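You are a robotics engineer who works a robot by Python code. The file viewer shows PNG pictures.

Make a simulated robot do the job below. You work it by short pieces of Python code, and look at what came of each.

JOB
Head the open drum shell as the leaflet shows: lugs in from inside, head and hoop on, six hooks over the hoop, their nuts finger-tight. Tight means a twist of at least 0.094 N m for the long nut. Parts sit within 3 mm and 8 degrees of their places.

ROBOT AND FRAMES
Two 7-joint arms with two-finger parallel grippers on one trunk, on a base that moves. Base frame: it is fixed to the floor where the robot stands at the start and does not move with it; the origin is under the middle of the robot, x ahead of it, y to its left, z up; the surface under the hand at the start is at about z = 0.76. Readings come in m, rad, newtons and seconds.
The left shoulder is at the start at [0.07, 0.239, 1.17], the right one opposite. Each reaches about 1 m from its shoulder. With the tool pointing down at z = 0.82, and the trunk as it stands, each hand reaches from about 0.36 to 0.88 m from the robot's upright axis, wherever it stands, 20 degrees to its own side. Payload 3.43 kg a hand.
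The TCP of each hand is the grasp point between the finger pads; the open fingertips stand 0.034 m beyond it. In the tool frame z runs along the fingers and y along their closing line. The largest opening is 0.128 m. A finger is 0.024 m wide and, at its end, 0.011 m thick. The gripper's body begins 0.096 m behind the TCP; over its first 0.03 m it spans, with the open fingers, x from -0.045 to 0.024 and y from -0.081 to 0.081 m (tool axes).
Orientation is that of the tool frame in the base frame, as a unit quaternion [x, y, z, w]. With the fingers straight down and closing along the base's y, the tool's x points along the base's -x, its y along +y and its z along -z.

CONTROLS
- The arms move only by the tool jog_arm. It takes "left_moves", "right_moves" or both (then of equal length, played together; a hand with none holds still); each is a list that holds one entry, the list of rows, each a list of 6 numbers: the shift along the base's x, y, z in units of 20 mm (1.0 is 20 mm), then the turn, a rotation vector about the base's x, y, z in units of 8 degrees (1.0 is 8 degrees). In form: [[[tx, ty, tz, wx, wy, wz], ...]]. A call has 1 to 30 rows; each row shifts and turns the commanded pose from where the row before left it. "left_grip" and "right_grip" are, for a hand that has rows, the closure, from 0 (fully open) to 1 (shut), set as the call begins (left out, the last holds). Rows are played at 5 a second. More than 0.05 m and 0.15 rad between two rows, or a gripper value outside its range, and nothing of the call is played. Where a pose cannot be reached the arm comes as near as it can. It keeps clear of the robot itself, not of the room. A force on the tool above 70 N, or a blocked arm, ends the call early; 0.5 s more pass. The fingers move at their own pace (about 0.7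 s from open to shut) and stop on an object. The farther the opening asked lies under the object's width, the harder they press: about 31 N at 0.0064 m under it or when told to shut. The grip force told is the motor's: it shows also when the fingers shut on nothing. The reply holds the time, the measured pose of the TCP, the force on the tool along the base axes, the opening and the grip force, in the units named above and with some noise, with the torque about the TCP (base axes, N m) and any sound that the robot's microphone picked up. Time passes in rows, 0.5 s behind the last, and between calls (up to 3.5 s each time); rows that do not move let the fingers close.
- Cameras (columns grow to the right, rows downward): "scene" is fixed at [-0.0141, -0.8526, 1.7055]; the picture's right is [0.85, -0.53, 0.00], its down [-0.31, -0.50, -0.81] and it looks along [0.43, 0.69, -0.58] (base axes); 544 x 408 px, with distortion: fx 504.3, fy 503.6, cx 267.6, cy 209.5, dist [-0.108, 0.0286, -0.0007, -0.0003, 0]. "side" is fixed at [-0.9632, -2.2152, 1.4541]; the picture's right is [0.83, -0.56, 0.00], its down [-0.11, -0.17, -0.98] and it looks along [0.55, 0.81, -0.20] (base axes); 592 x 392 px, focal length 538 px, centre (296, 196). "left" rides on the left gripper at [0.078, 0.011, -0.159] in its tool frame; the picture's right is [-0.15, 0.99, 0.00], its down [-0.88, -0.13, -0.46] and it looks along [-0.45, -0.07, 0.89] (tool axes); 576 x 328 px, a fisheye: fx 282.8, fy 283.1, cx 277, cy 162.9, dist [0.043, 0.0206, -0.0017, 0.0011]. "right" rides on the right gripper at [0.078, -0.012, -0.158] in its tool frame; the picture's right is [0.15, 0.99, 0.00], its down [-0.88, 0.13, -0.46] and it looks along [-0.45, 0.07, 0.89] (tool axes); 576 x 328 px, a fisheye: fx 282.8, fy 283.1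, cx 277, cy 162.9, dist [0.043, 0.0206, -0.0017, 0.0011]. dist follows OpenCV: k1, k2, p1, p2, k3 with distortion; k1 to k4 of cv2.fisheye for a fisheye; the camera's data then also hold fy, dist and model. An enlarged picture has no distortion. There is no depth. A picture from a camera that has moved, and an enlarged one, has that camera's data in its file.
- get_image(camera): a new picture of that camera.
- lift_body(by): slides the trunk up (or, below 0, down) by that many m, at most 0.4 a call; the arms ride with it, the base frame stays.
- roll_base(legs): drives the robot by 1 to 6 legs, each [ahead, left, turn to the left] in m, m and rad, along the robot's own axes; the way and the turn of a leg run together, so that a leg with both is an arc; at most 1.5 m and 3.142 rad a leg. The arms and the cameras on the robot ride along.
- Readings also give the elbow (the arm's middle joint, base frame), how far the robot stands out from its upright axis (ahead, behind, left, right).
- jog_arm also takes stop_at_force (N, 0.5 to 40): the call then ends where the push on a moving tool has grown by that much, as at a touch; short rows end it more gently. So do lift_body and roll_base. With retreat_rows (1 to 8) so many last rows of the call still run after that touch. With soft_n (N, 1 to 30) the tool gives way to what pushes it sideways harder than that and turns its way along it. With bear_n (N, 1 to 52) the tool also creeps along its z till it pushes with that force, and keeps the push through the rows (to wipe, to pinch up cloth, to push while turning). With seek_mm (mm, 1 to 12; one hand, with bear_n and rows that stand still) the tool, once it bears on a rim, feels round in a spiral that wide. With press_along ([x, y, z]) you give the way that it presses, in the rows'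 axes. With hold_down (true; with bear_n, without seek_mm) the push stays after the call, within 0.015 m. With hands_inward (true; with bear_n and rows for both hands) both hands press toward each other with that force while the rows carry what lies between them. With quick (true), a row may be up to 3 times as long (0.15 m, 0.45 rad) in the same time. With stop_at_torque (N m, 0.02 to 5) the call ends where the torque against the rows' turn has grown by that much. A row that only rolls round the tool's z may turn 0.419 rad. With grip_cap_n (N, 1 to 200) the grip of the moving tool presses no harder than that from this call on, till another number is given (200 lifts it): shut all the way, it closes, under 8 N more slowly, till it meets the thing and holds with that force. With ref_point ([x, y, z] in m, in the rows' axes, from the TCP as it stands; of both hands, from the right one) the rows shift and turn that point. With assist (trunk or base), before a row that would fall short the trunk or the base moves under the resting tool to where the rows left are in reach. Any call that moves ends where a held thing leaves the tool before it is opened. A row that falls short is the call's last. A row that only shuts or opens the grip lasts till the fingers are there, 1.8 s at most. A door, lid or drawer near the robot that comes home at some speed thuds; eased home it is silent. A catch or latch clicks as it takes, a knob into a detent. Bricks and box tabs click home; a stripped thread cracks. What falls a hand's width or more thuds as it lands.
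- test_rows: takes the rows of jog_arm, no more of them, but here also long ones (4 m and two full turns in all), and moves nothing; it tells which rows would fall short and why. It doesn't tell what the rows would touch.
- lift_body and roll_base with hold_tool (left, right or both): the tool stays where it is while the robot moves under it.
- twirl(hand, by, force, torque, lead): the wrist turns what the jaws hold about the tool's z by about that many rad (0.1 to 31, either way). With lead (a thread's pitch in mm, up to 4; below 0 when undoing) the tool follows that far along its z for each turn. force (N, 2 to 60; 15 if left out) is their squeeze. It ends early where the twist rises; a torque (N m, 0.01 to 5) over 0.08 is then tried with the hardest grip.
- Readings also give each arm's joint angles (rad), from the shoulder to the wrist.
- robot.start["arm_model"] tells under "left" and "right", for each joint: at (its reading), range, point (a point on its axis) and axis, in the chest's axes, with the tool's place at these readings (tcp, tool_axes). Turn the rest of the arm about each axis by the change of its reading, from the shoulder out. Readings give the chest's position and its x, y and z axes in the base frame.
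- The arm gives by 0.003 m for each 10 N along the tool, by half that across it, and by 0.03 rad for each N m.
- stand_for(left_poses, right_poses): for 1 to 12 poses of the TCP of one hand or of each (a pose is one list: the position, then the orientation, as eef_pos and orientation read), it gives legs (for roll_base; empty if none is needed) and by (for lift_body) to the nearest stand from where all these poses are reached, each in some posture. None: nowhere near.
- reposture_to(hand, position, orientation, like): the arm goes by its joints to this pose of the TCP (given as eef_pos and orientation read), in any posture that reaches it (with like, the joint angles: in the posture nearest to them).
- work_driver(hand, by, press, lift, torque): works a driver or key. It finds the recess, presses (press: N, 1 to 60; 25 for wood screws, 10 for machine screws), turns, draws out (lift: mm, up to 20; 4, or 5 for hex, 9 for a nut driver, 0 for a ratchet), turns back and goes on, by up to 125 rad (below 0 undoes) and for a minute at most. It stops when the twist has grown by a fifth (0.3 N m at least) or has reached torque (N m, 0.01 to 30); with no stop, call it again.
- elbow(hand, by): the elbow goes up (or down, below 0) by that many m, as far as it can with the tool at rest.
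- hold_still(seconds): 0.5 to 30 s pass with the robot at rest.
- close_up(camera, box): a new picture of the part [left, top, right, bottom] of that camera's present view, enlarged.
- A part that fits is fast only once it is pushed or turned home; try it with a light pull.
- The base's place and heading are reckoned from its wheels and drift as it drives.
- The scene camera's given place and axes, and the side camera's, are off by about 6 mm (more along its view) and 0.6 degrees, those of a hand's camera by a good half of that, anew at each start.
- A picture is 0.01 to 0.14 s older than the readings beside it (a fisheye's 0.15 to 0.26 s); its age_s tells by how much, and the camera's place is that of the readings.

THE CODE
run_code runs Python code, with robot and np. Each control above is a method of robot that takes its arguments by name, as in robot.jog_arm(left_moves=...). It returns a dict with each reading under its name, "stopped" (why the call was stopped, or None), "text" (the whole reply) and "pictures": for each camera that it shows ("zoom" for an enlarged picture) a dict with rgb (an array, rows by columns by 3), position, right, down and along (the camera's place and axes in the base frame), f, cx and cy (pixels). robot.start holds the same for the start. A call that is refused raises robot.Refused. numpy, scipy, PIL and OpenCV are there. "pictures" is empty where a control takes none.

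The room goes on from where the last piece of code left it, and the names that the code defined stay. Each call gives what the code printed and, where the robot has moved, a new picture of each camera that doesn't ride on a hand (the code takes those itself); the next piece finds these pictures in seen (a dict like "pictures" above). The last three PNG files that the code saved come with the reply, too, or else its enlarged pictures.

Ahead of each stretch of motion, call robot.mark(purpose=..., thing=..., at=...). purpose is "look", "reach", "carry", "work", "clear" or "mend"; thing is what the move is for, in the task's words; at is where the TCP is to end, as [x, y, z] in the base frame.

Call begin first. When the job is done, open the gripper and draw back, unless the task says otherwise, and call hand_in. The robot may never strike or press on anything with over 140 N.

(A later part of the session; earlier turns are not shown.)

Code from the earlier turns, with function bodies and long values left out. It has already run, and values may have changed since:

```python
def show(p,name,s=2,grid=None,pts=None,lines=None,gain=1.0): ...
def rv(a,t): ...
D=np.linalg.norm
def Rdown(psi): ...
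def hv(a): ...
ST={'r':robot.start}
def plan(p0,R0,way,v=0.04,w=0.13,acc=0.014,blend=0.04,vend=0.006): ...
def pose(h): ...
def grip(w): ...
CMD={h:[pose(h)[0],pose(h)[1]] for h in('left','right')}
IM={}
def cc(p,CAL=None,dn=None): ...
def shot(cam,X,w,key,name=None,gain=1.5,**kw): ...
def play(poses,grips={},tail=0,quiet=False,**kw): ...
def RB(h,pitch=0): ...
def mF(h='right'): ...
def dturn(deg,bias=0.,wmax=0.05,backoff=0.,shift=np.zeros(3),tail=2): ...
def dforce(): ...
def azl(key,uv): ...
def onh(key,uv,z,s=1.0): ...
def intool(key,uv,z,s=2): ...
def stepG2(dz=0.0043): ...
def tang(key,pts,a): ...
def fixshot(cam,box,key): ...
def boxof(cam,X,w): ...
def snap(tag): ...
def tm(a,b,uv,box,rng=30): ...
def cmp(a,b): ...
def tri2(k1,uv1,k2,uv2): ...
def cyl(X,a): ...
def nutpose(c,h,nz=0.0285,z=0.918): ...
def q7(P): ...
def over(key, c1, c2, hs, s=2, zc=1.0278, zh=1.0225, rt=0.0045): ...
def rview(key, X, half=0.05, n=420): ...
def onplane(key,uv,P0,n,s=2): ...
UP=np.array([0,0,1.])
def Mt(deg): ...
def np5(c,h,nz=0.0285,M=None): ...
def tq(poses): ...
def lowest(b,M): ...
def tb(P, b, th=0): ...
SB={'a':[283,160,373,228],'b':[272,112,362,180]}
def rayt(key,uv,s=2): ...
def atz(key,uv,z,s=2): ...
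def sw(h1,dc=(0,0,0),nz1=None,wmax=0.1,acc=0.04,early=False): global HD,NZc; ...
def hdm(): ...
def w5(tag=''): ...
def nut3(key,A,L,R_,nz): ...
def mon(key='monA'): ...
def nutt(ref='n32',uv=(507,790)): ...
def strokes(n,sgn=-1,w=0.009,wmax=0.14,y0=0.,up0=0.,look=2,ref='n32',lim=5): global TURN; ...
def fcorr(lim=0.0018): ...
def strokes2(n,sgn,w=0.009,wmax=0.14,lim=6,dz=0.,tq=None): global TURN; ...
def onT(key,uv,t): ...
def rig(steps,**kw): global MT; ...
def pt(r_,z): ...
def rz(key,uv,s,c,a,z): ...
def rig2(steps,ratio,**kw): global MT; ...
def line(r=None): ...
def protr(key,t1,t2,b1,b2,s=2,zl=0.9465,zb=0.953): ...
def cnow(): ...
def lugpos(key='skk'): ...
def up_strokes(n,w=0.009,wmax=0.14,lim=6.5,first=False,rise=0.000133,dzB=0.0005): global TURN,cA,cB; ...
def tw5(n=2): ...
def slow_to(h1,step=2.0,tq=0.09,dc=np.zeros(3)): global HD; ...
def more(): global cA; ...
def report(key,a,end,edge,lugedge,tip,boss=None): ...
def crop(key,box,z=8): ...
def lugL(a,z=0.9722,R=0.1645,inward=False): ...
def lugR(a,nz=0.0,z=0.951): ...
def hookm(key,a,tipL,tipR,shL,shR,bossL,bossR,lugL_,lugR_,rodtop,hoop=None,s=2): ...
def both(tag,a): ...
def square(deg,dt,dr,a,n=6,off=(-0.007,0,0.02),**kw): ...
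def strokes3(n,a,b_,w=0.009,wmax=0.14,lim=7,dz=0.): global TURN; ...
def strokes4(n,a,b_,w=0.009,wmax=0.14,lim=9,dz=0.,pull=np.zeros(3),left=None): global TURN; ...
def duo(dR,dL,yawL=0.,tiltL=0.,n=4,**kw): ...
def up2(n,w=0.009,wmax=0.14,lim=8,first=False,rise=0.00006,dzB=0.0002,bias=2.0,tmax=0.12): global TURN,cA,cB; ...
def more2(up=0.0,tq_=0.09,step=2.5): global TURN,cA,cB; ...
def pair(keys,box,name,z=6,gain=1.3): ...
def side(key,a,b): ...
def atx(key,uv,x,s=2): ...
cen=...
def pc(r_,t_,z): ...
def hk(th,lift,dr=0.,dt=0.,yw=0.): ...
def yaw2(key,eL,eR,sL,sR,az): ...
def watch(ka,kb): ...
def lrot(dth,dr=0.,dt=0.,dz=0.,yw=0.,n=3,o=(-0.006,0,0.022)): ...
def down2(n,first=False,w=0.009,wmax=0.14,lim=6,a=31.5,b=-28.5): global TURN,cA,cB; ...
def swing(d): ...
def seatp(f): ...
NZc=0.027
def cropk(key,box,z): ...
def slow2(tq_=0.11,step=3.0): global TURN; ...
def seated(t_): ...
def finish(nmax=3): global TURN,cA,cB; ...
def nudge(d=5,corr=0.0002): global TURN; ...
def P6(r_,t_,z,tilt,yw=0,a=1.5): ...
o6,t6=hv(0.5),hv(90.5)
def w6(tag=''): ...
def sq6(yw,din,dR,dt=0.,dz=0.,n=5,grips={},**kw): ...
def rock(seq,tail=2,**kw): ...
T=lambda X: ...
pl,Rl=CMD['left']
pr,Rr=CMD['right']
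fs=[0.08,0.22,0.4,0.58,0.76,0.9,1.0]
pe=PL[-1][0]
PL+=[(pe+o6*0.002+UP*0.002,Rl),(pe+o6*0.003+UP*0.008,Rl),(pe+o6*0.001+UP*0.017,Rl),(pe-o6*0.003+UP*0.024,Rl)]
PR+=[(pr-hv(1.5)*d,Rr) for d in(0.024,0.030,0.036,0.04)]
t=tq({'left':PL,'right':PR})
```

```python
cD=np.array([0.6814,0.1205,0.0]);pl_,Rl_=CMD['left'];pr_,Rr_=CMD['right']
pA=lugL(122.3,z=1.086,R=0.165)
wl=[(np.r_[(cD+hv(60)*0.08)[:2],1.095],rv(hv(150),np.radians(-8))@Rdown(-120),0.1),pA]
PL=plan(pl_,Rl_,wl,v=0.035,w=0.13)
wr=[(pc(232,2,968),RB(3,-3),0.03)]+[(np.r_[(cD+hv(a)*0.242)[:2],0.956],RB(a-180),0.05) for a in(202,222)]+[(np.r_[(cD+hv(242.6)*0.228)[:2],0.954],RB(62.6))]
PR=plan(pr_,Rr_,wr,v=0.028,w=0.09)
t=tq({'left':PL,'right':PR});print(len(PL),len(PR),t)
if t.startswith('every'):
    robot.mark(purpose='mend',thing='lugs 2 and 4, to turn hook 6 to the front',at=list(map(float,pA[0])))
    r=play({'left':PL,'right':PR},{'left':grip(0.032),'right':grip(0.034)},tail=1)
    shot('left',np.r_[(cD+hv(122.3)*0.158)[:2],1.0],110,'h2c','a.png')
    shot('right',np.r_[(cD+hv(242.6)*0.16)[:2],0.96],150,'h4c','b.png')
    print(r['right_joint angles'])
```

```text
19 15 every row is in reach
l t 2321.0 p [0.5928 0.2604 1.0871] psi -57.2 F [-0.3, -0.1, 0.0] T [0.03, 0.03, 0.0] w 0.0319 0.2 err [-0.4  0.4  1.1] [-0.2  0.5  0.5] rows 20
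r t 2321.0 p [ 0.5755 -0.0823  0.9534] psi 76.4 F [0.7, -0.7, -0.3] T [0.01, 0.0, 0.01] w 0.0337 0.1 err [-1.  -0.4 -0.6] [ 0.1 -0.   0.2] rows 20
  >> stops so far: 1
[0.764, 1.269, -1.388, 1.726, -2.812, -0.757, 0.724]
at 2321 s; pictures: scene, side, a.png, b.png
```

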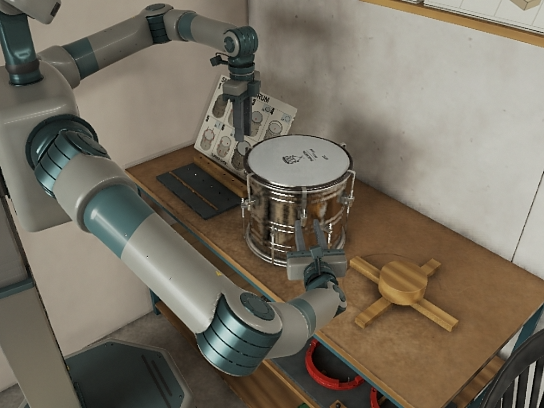

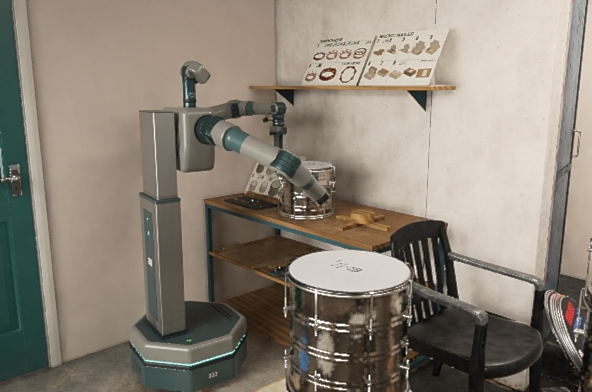

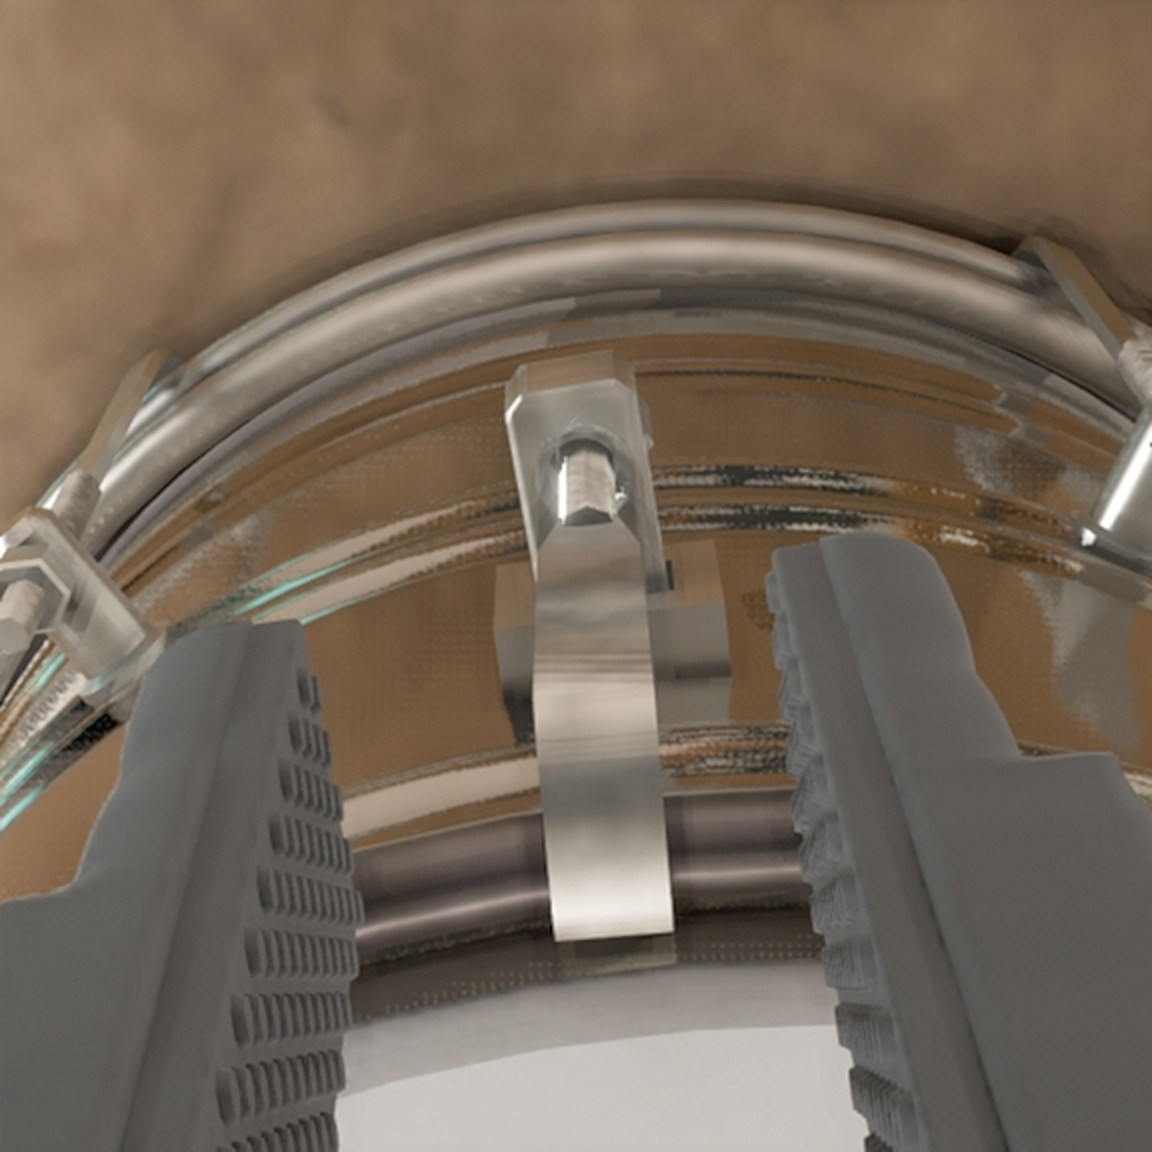

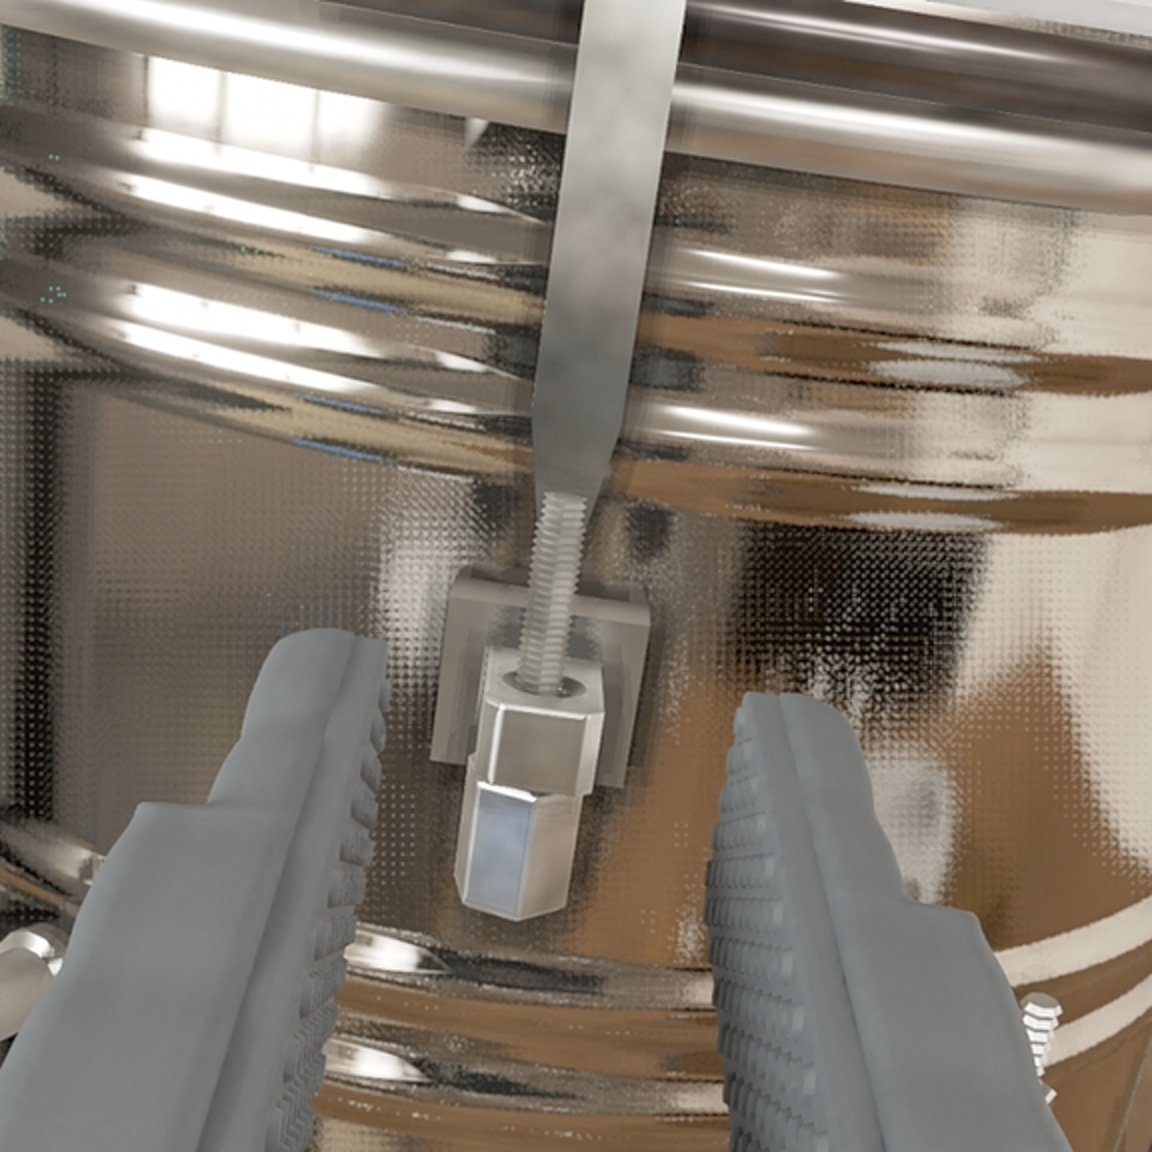

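```python
import inspect
show(cc(IM['h2c']),'a.png',2,gain=1.5);show(cc(IM['h4c']),'b.png',2,gain=1.5)
A,B=onh('h2c',(523,394),0.9485,2),onh('h2c',(615,380),0.9485,2);print(cyl((A+B)/2,122.3),D(A-B))
A,B=onh('h4c',(500,708),0.9485,2),onh('h4c',(587,717),0.9485,2);print(cyl((A+B)/2,242.6),D(A-B))
```

```text
r 163.5 t -1.2 z 948.5 0.009754295252973343
r 165.8 t -2.3 z 948.5 0.010176017020558321
at 2321 s; pictures: a.png, b.png
```

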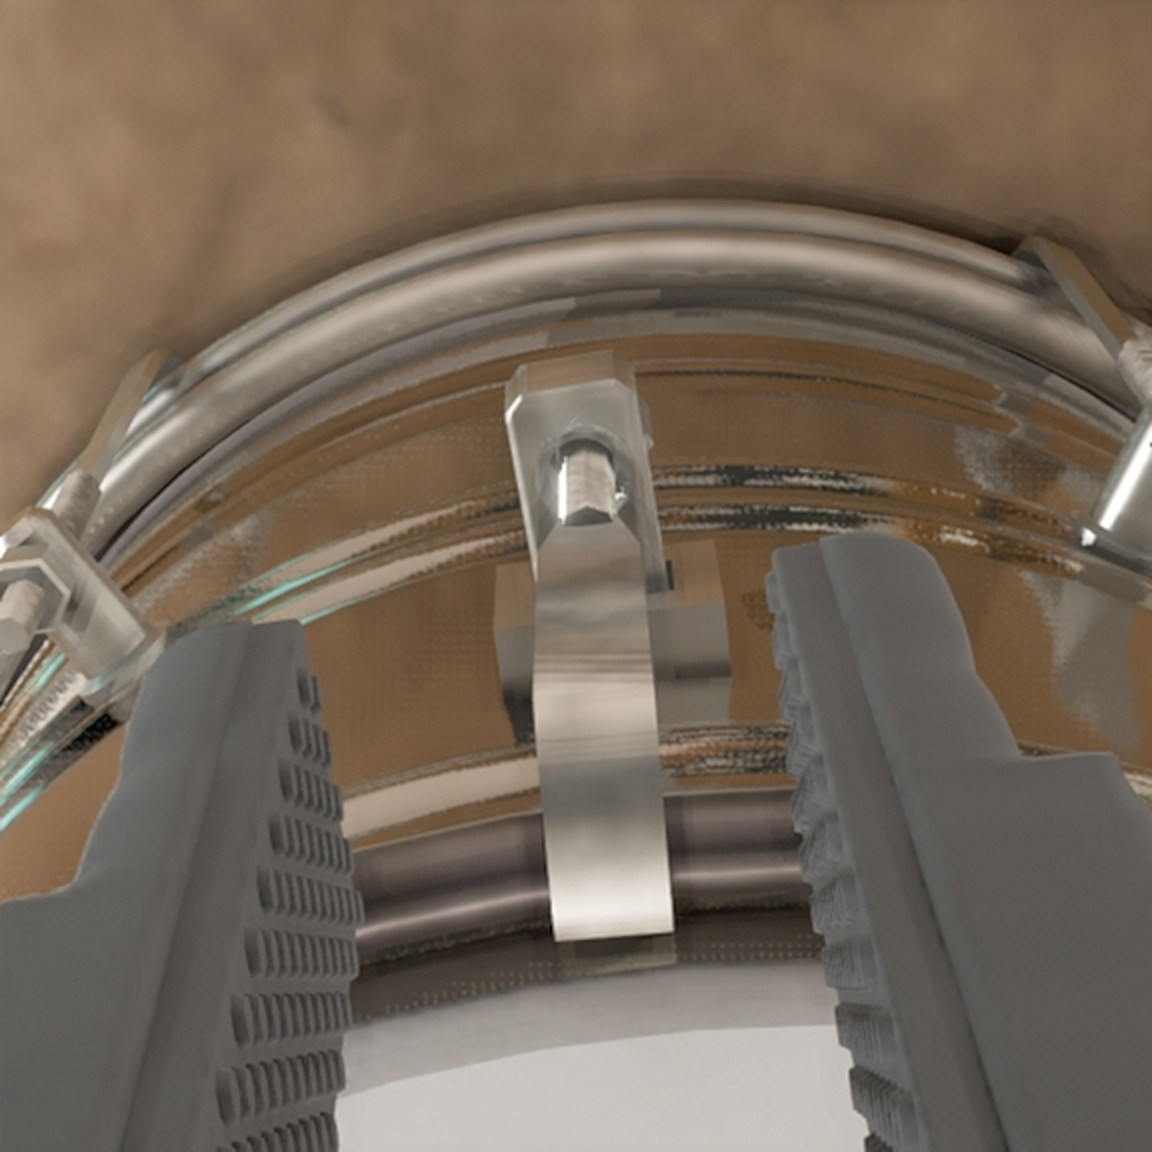

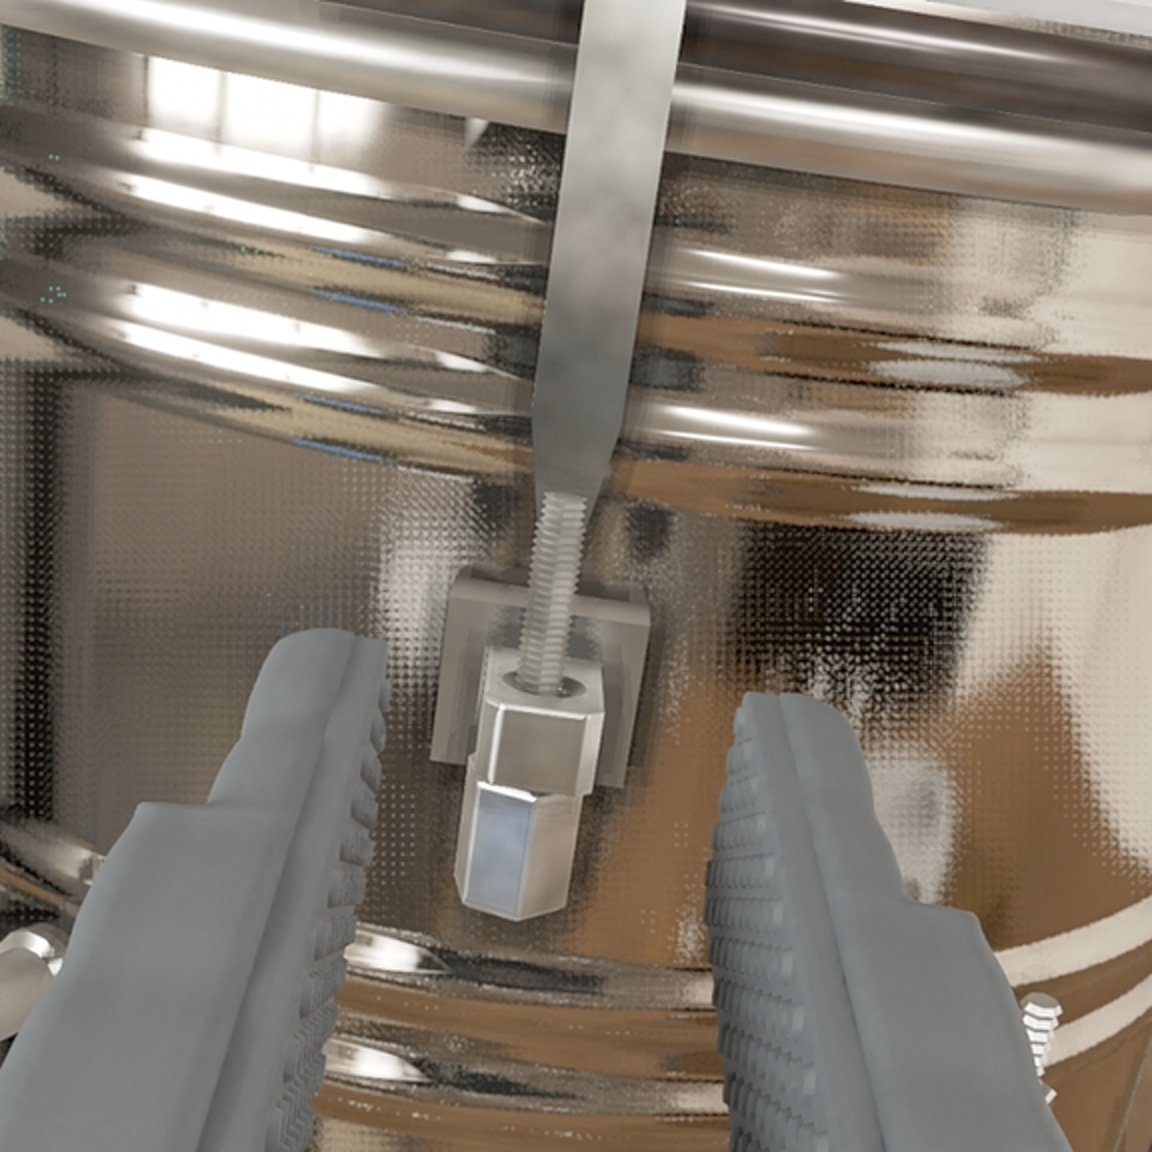

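```python
for uv,z,n in[((665,793),1.021,'hoop out'),((545,812),1.021,'hoop out'),((675,910),1.021,'hoop in'),((555,940),1.0278,'claw end L'),((673,933),1.0278,'claw end R'),((495,630),0.953,'boss L'),((722,602),0.953,'boss R'),((648,590),0.9475,'lug at boss')]:
    print(n,cyl(onh('h2c',uv,z,2),122.3))
for uv,z,n in[((450,598),0.953,'boss L'),((650,625),0.953,'boss R'),((432,760),0.931,'boss bl'),((625,787),0.931,'boss br'),((487,648),0.9475,'lug at boss')]:
    print(n,cyl(onh('h4c',uv,z,2),242.6))
print(cyl(pose('left')[0],122.3),cyl(pose('right')[0],242.6))
fixshot('scene',SB['a'],'mA1');fixshot('scene',SB['b'],'mB1')
show(cc(IM['mA1']),'a.png',2,gain=1.3);show(cc(IM['mB1']),'b.png',2,gain=1.3)
print([k for k in IM][-30:])
```

```text
hoop out r 146.7 t -6.6 z 1021.0
hoop out r 146.4 t 3.7 z 1021.0
hoop in r 135.8 t -6.2 z 1021.0
claw end L r 137.6 t 4.1 z 1027.8
claw end R r 136.9 t -5.9 z 1027.8
boss L r 139.7 t 10.1 z 953.0
boss R r 139.4 t -14.4 z 953.0
lug at boss r 140.0 t -6.7 z 947.5
boss L r 142.7 t -15.2 z 953.0
boss R r 142.2 t 10.0 z 953.0
boss bl r 142.5 t -15.0 z 931.0
boss br r 142.7 t 10.2 z 931.0
lug at boss r 143.6 t -9.9 z 947.5
r 165.6 t 0.1 z 1087.1 r 228.8 t -0.7 z 953.4
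['f6s', 'p6a', 'z6a', 'bk', 'z6b', 'bk2', 'bkL', 'bkR', 'p6c', 'z6c', 'bk3', 'p6d', 'z6d', 'mA3', 'bk4', 'p6e', 'z6e', 'p6f', 'z6f', 'p6g', 'z6g', 'z6h', 'p6h', 'z6i', 'z6j', 'z6k', 'mA4', 'bk5', 'h2c', 'h4c']
at 2321 s; pictures: a.png, b.png
```

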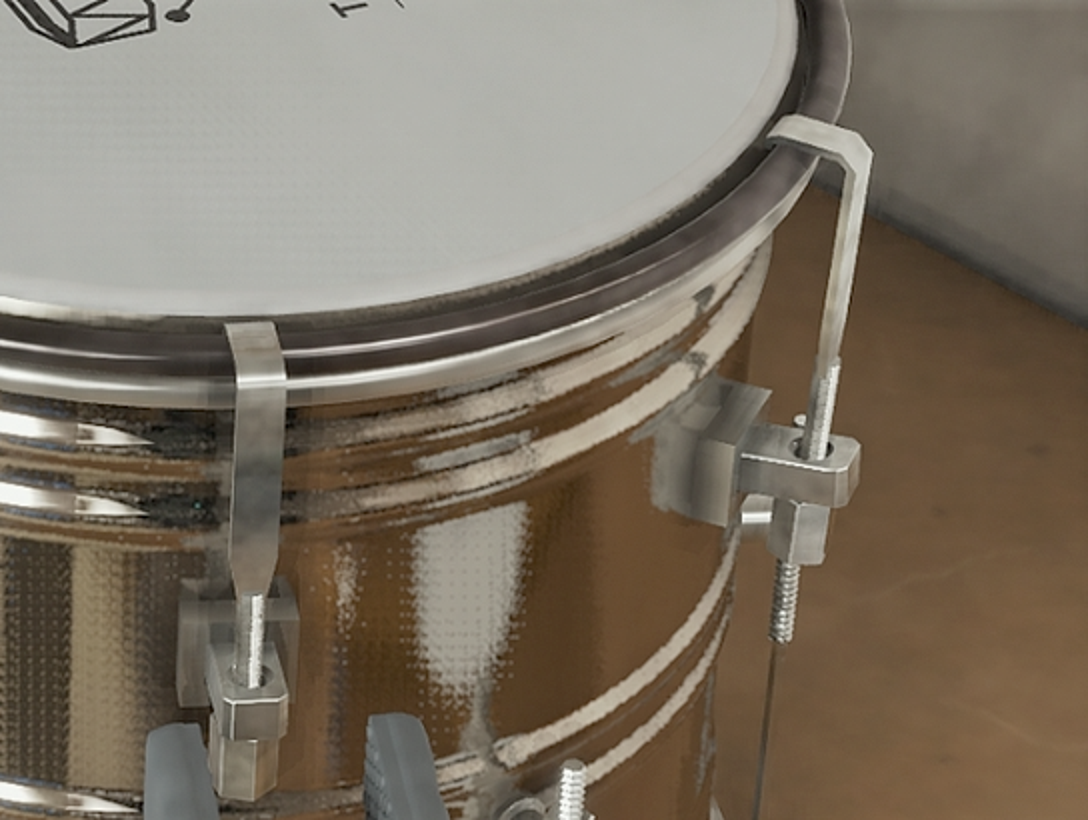

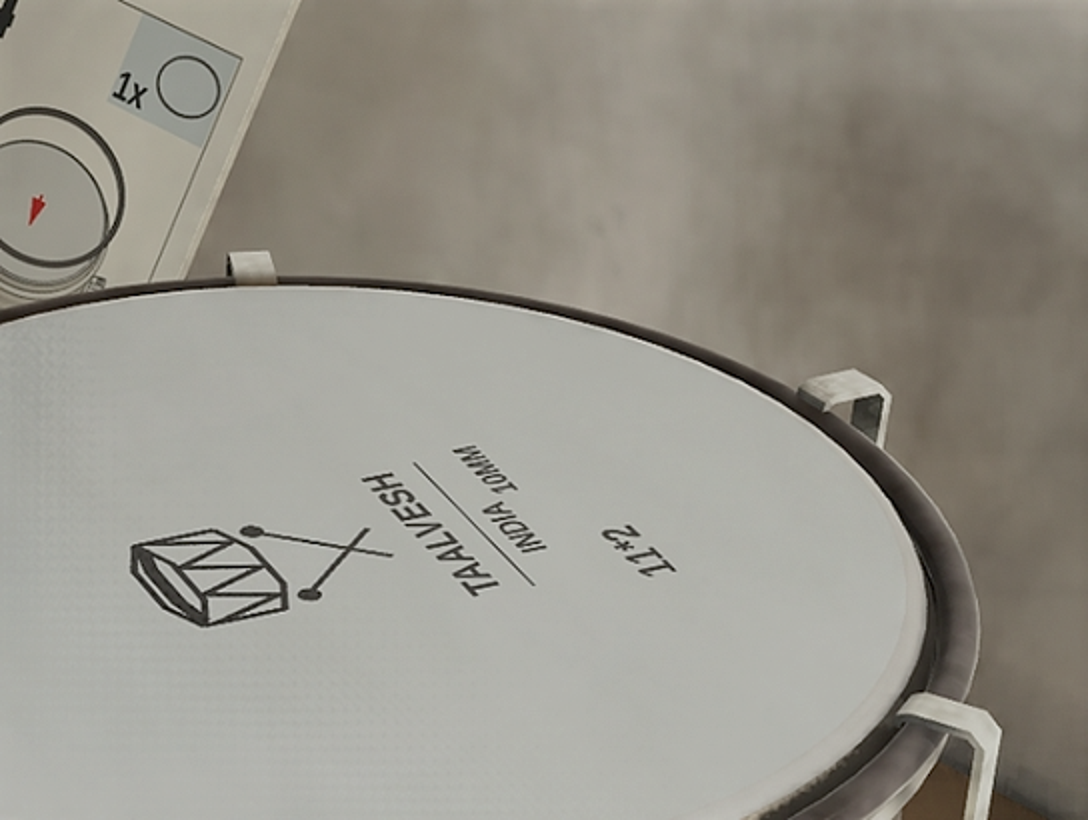

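```python
import linecache,re
fn=inspect.getsourcefile(dturn) or dturn.__code__.co_filename
print(dturn.__code__.co_filename,lugL.__code__.co_filename,w6.__code__.co_filename)
pre=re.sub(r'\d+.*$','',dturn.__code__.co_filename)
ks=[k for k in linecache.cache if k.startswith(pre)]
print(len(ks),ks[:2],ks[-2:])
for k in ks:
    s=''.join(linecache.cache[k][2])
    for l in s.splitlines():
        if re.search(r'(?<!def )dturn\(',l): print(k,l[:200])
```

```text
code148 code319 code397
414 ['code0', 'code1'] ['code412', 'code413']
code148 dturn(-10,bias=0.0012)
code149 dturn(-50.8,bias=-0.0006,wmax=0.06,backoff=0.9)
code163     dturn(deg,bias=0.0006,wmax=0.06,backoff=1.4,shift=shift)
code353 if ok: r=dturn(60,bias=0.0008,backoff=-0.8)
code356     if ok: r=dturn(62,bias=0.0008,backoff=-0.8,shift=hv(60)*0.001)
at 2321 s; pictures: none, as the robot has not moved
```

```python
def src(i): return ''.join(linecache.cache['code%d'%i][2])
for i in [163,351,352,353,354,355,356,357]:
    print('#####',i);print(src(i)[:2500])
```

```text
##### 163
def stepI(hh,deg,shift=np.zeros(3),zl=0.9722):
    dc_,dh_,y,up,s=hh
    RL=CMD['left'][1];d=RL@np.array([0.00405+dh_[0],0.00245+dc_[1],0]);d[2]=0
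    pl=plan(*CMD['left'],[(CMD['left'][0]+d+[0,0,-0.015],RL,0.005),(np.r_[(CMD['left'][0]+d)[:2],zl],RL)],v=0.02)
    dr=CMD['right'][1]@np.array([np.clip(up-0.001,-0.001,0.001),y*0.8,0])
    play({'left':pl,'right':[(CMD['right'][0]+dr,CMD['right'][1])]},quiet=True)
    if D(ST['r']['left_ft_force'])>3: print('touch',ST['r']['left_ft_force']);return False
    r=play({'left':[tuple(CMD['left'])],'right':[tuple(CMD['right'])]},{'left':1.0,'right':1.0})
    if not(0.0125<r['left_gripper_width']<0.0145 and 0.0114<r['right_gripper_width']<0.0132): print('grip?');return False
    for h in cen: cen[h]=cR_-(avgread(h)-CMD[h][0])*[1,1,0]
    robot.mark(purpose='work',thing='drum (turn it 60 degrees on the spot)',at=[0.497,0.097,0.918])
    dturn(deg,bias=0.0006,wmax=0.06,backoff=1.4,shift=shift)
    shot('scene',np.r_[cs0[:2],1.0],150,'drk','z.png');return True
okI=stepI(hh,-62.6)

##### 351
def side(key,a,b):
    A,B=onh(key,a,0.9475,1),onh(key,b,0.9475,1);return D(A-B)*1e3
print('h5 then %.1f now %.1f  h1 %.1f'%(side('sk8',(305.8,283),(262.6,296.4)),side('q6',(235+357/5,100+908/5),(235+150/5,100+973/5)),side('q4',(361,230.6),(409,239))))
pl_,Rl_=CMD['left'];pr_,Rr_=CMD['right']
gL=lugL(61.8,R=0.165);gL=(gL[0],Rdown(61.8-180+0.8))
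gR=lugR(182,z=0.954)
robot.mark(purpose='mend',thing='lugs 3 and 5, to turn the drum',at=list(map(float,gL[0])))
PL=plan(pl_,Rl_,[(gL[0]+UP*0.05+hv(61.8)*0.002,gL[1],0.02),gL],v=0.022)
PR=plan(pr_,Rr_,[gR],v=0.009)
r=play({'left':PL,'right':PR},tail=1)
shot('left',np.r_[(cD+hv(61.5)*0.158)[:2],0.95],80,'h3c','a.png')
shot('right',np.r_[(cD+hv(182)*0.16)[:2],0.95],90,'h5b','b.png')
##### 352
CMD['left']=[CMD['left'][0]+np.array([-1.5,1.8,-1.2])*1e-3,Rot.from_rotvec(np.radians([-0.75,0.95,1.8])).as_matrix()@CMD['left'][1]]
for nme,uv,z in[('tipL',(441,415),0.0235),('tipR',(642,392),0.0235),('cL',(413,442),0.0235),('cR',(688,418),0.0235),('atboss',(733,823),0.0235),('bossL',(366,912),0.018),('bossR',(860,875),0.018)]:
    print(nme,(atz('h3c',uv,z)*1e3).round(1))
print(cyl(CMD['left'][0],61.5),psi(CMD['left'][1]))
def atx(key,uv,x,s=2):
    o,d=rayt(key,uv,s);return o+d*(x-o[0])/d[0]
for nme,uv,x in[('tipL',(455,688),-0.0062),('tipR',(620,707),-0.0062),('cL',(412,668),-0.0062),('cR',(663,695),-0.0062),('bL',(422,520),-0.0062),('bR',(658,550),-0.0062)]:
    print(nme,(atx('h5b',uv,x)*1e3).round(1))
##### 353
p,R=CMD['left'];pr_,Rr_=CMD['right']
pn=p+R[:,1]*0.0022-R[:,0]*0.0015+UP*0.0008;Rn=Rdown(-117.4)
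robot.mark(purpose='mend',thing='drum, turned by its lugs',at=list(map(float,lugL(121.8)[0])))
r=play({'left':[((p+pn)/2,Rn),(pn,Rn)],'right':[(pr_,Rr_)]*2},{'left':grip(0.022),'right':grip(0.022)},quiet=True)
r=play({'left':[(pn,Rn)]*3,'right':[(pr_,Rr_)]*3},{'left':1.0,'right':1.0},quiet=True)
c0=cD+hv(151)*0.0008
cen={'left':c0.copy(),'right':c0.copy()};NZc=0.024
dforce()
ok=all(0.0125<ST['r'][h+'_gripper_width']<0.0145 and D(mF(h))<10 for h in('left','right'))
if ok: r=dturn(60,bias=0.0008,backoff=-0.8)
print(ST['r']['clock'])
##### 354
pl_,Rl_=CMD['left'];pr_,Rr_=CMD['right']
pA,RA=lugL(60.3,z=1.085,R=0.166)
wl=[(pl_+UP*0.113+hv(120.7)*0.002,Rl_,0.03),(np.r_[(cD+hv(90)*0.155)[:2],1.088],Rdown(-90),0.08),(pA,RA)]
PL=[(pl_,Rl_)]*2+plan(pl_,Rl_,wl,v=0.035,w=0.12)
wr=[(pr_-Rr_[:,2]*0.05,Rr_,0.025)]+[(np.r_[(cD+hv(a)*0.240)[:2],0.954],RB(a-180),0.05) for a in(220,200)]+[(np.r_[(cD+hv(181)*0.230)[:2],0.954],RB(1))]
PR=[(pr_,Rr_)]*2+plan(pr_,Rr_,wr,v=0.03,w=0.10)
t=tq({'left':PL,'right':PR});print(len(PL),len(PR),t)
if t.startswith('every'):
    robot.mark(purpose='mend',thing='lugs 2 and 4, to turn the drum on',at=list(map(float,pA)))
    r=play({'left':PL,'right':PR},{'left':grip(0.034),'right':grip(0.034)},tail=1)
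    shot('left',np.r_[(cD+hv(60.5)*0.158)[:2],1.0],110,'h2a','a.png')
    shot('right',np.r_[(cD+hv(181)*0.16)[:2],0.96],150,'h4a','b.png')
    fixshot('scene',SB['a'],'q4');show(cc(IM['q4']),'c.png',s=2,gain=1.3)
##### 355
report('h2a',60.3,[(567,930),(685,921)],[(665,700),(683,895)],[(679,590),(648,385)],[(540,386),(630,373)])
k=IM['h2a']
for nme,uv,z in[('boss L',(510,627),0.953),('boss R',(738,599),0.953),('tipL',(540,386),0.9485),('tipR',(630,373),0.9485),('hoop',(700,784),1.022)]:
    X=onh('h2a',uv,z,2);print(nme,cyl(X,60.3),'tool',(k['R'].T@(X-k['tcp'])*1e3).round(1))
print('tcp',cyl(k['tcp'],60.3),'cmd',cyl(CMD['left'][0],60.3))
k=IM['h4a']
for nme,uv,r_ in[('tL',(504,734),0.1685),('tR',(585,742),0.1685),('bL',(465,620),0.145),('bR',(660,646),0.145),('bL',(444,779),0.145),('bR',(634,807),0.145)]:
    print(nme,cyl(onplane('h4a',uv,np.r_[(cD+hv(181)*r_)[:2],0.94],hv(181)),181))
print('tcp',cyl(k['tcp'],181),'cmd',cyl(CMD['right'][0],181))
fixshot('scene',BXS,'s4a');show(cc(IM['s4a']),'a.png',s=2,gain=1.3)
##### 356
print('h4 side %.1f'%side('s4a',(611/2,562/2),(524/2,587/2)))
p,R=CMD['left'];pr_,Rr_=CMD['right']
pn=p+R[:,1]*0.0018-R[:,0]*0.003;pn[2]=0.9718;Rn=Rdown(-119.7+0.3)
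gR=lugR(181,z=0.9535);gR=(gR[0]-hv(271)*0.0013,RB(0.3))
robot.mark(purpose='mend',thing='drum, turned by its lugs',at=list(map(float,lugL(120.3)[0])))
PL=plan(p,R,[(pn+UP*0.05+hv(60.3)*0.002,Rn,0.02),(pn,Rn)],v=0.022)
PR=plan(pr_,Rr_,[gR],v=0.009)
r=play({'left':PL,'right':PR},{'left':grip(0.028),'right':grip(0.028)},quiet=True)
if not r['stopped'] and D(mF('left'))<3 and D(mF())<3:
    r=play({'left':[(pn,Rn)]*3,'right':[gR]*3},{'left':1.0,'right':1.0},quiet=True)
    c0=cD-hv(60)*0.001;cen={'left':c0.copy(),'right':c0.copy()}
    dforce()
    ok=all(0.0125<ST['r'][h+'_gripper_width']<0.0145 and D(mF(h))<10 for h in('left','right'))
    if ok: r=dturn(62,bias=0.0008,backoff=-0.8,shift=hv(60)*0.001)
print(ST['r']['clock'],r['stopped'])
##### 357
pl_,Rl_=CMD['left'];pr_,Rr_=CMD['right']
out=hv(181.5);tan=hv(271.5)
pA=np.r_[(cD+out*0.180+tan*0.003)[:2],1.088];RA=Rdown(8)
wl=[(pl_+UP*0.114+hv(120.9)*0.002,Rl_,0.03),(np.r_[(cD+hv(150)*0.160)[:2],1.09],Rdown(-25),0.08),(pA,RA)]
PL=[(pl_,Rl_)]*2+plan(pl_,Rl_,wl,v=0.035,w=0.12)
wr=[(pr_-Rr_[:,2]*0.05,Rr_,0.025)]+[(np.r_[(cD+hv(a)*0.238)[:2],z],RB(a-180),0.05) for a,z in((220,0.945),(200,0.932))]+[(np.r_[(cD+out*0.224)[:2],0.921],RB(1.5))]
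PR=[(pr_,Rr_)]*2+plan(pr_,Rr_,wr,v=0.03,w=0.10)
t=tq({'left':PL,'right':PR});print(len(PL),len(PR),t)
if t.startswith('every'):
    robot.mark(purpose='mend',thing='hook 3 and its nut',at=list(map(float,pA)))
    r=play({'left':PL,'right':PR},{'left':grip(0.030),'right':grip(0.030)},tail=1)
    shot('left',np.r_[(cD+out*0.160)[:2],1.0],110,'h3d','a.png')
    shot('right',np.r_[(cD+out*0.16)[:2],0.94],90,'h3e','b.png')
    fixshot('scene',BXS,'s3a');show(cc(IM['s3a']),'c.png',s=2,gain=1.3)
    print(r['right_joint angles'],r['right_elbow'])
at 2321 s; pictures: none, as the robot has not moved
```

```python
def turnstep(tipL,aL,tR,aR,RR=0.1835,deg=-60,shift=np.zeros(3),dpsi=0.,name='drum, turned by its lugs'):
    global cen,NZc
    p,R=CMD['left'];pr_,Rr_=CMD['right'];k=IM[tipL[0]]
    X=(onh(tipL[0],tipL[1],0.9485,2)+onh(tipL[0],tipL[2],0.9485,2))/2
    d=X-hv(aL)*0.0018-k['tcp'];pn=p+d;pn[2]=0.9718;Rn=Rdown(aL-180+dpsi)
    gR=(np.r_[(cD+hv(aR)*RR+hv(aR+90)*tR*1e-3)[:2],0.9535],RB(aR-180))
    print('left shift',(d*1e3).round(1),cyl(pn,aL),'right',cyl(gR[0],aR))
    PL=plan(p,R,[(pn+UP*0.05+hv(aL)*0.002,Rn,0.02),(pn,Rn)],v=0.022)
    PR=plan(pr_,Rr_,[gR],v=0.009)
    t=tq({'left':PL,'right':PR});print(t)
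    if not t.startswith('every'): return False
    robot.mark(purpose='mend',thing=name,at=list(map(float,lugL(aL+deg)[0])))
    r=play({'left':PL,'right':PR},{'left':grip(0.028),'right':grip(0.028)},quiet=True)
    if r['stopped'] or D(mF('left'))>3 or D(mF())>3: print('touch',r['stopped'],mF('left'),mF());return False
    r=play({'left':[(pn,Rn)]*3,'right':[gR]*3},{'left':1.0,'right':1.0},quiet=True)
    cen={'left':cD.copy(),'right':cD.copy()};NZc=0.024
    dforce()
    if not all(0.0125<ST['r'][h+'_gripper_width']<0.0145 and D(mF(h))<10 for h in('left','right')): return False
    r=dturn(deg,bias=0.0008,backoff=0.8,shift=shift);print(r['clock'],r['stopped'],r['right_joint angles'],r['left_joint angles'])
    return not r['stopped']
print(cyl(CMD['right'][0],242.6),cyl(CMD['left'][0],122.3))
gR=(np.r_[(cD+hv(242.0)*0.1835)[:2],0.9535],RB(62.0))
print(tq({'right':[gR]+[(np.r_[(cD+hv(a)*0.1835)[:2],0.9535],RB(a-180)) for a in range(236,180,-6)],'left':[lugL(122,R=0.162)]+[lugL(a,R=0.162) for a in range(116,60,-6)]}))
ok=turnstep(('h2c',(523,394),(615,380)),121.9,0.3,242.0)
print(ok)
```

```text
r 228.0 t 0.0 z 954.0 r 165.0 t -0.0 z 1086.0
every row is in reach
left shift [   2.5   -2.2 -137.1] r 161.8 t 0.2 z 971.8 right r 183.5 t 0.3 z 953.5
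every row is in reach
left ang 122.0 F out 1.0 ccw -0.1 z 1.0 T [0.04, -0.02, 0.02] w 0.0135 
right ang 242.1 F out -0.4 ccw 0.6 z 0.5 T [-0.02, -0.01, 0.0] w 0.0131 
left ang 62.8 F out 2.7 ccw 0.4 z 2.0 T [-0.08, 0.0, 0.02] w 0.0134 
right ang 182.9 F out -2.7 ccw 1.9 z 1.0 T [-0.03, 0.01, -0.15] w 0.013 
2329.8 None [0.166, 0.569, -1.15, 2.386, -1.086, -1.293, -1.909] [1.546, 0.168, -1.628, 1.063, 1.585, -1.51, -1.147]
True
at 2330 s; pictures: scene, side
```

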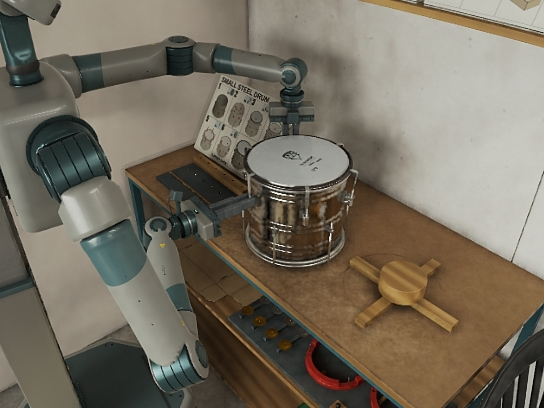

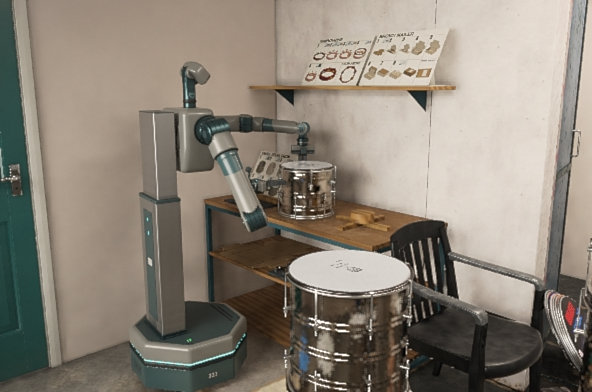

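```python
def regrip(aL=123.3,aR=242.6,name='lugs 3 and 5, to turn the drum on'):
    pl_,Rl_=CMD['left'];pr_,Rr_=CMD['right']
    pA,RA=lugL(aL,z=1.086,R=0.164)
    wl=[(pl_+UP*0.113+hv(62)*0.002,Rl_,0.03),(np.r_[(cD+hv(92)*0.155)[:2],1.088],Rdown(-88),0.08),(pA,RA)]
    PL=[(pl_,Rl_)]*2+plan(pl_,Rl_,wl,v=0.035,w=0.12)
    wr=[(pr_-Rr_[:,2]*0.05,Rr_,0.025)]+[(np.r_[(cD+hv(a)*0.240)[:2],0.954],RB(a-180),0.05) for a in(203,223)]+[(np.r_[(cD+hv(aR)*0.228)[:2],0.954],RB(aR-180))]
    PR=[(pr_,Rr_)]*2+plan(pr_,Rr_,wr,v=0.03,w=0.10)
    t=tq({'left':PL,'right':PR});print(len(PL),len(PR),t)
    if t.startswith('every'):
        robot.mark(purpose='mend',thing=name,at=list(map(float,pA)))
        r=play({'left':PL,'right':PR},{'left':grip(0.034),'right':grip(0.034)},tail=1)
        print(r['right_joint angles'])
        return r
r=regrip()
if r:
    shot('left',np.r_[(cD+hv(123.3)*0.158)[:2],1.0],110,'h3x','a.png')
    shot('right',np.r_[(cD+hv(242.6)*0.16)[:2],0.96],150,'h5x','b.png')
    fixshot('scene',SB['a'],'mA2');show(cc(IM['mA2']),'c.png',s=2,gain=1.3)
```

```text
16 16 every row is in reach
l t 2334.0 p [0.5909 0.258  1.0854] psi -56.3 F [-0.3, 0.4, -0.2] T [0.02, 0.01, -0.02] w 0.0344 0.1 err [-0.5  0.4 -0.6] [-0.4  0.4  0.4] rows 17
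r t 2334.0 p [ 0.5749 -0.0822  0.9538] psi 94.9 F [0.5, 0.0, 0.0] T [0.0, 0.04, 0.03] w 0.0344 0.1 err [-1.6 -0.3 -0.2] [0.2 0.  0.3] rows 17
  >> stops so far: 1
[0.763, 1.269, -1.386, 1.728, -2.81, -0.757, 0.726]
at 2334 s; pictures: scene, side, a.png, b.png, c.png
```

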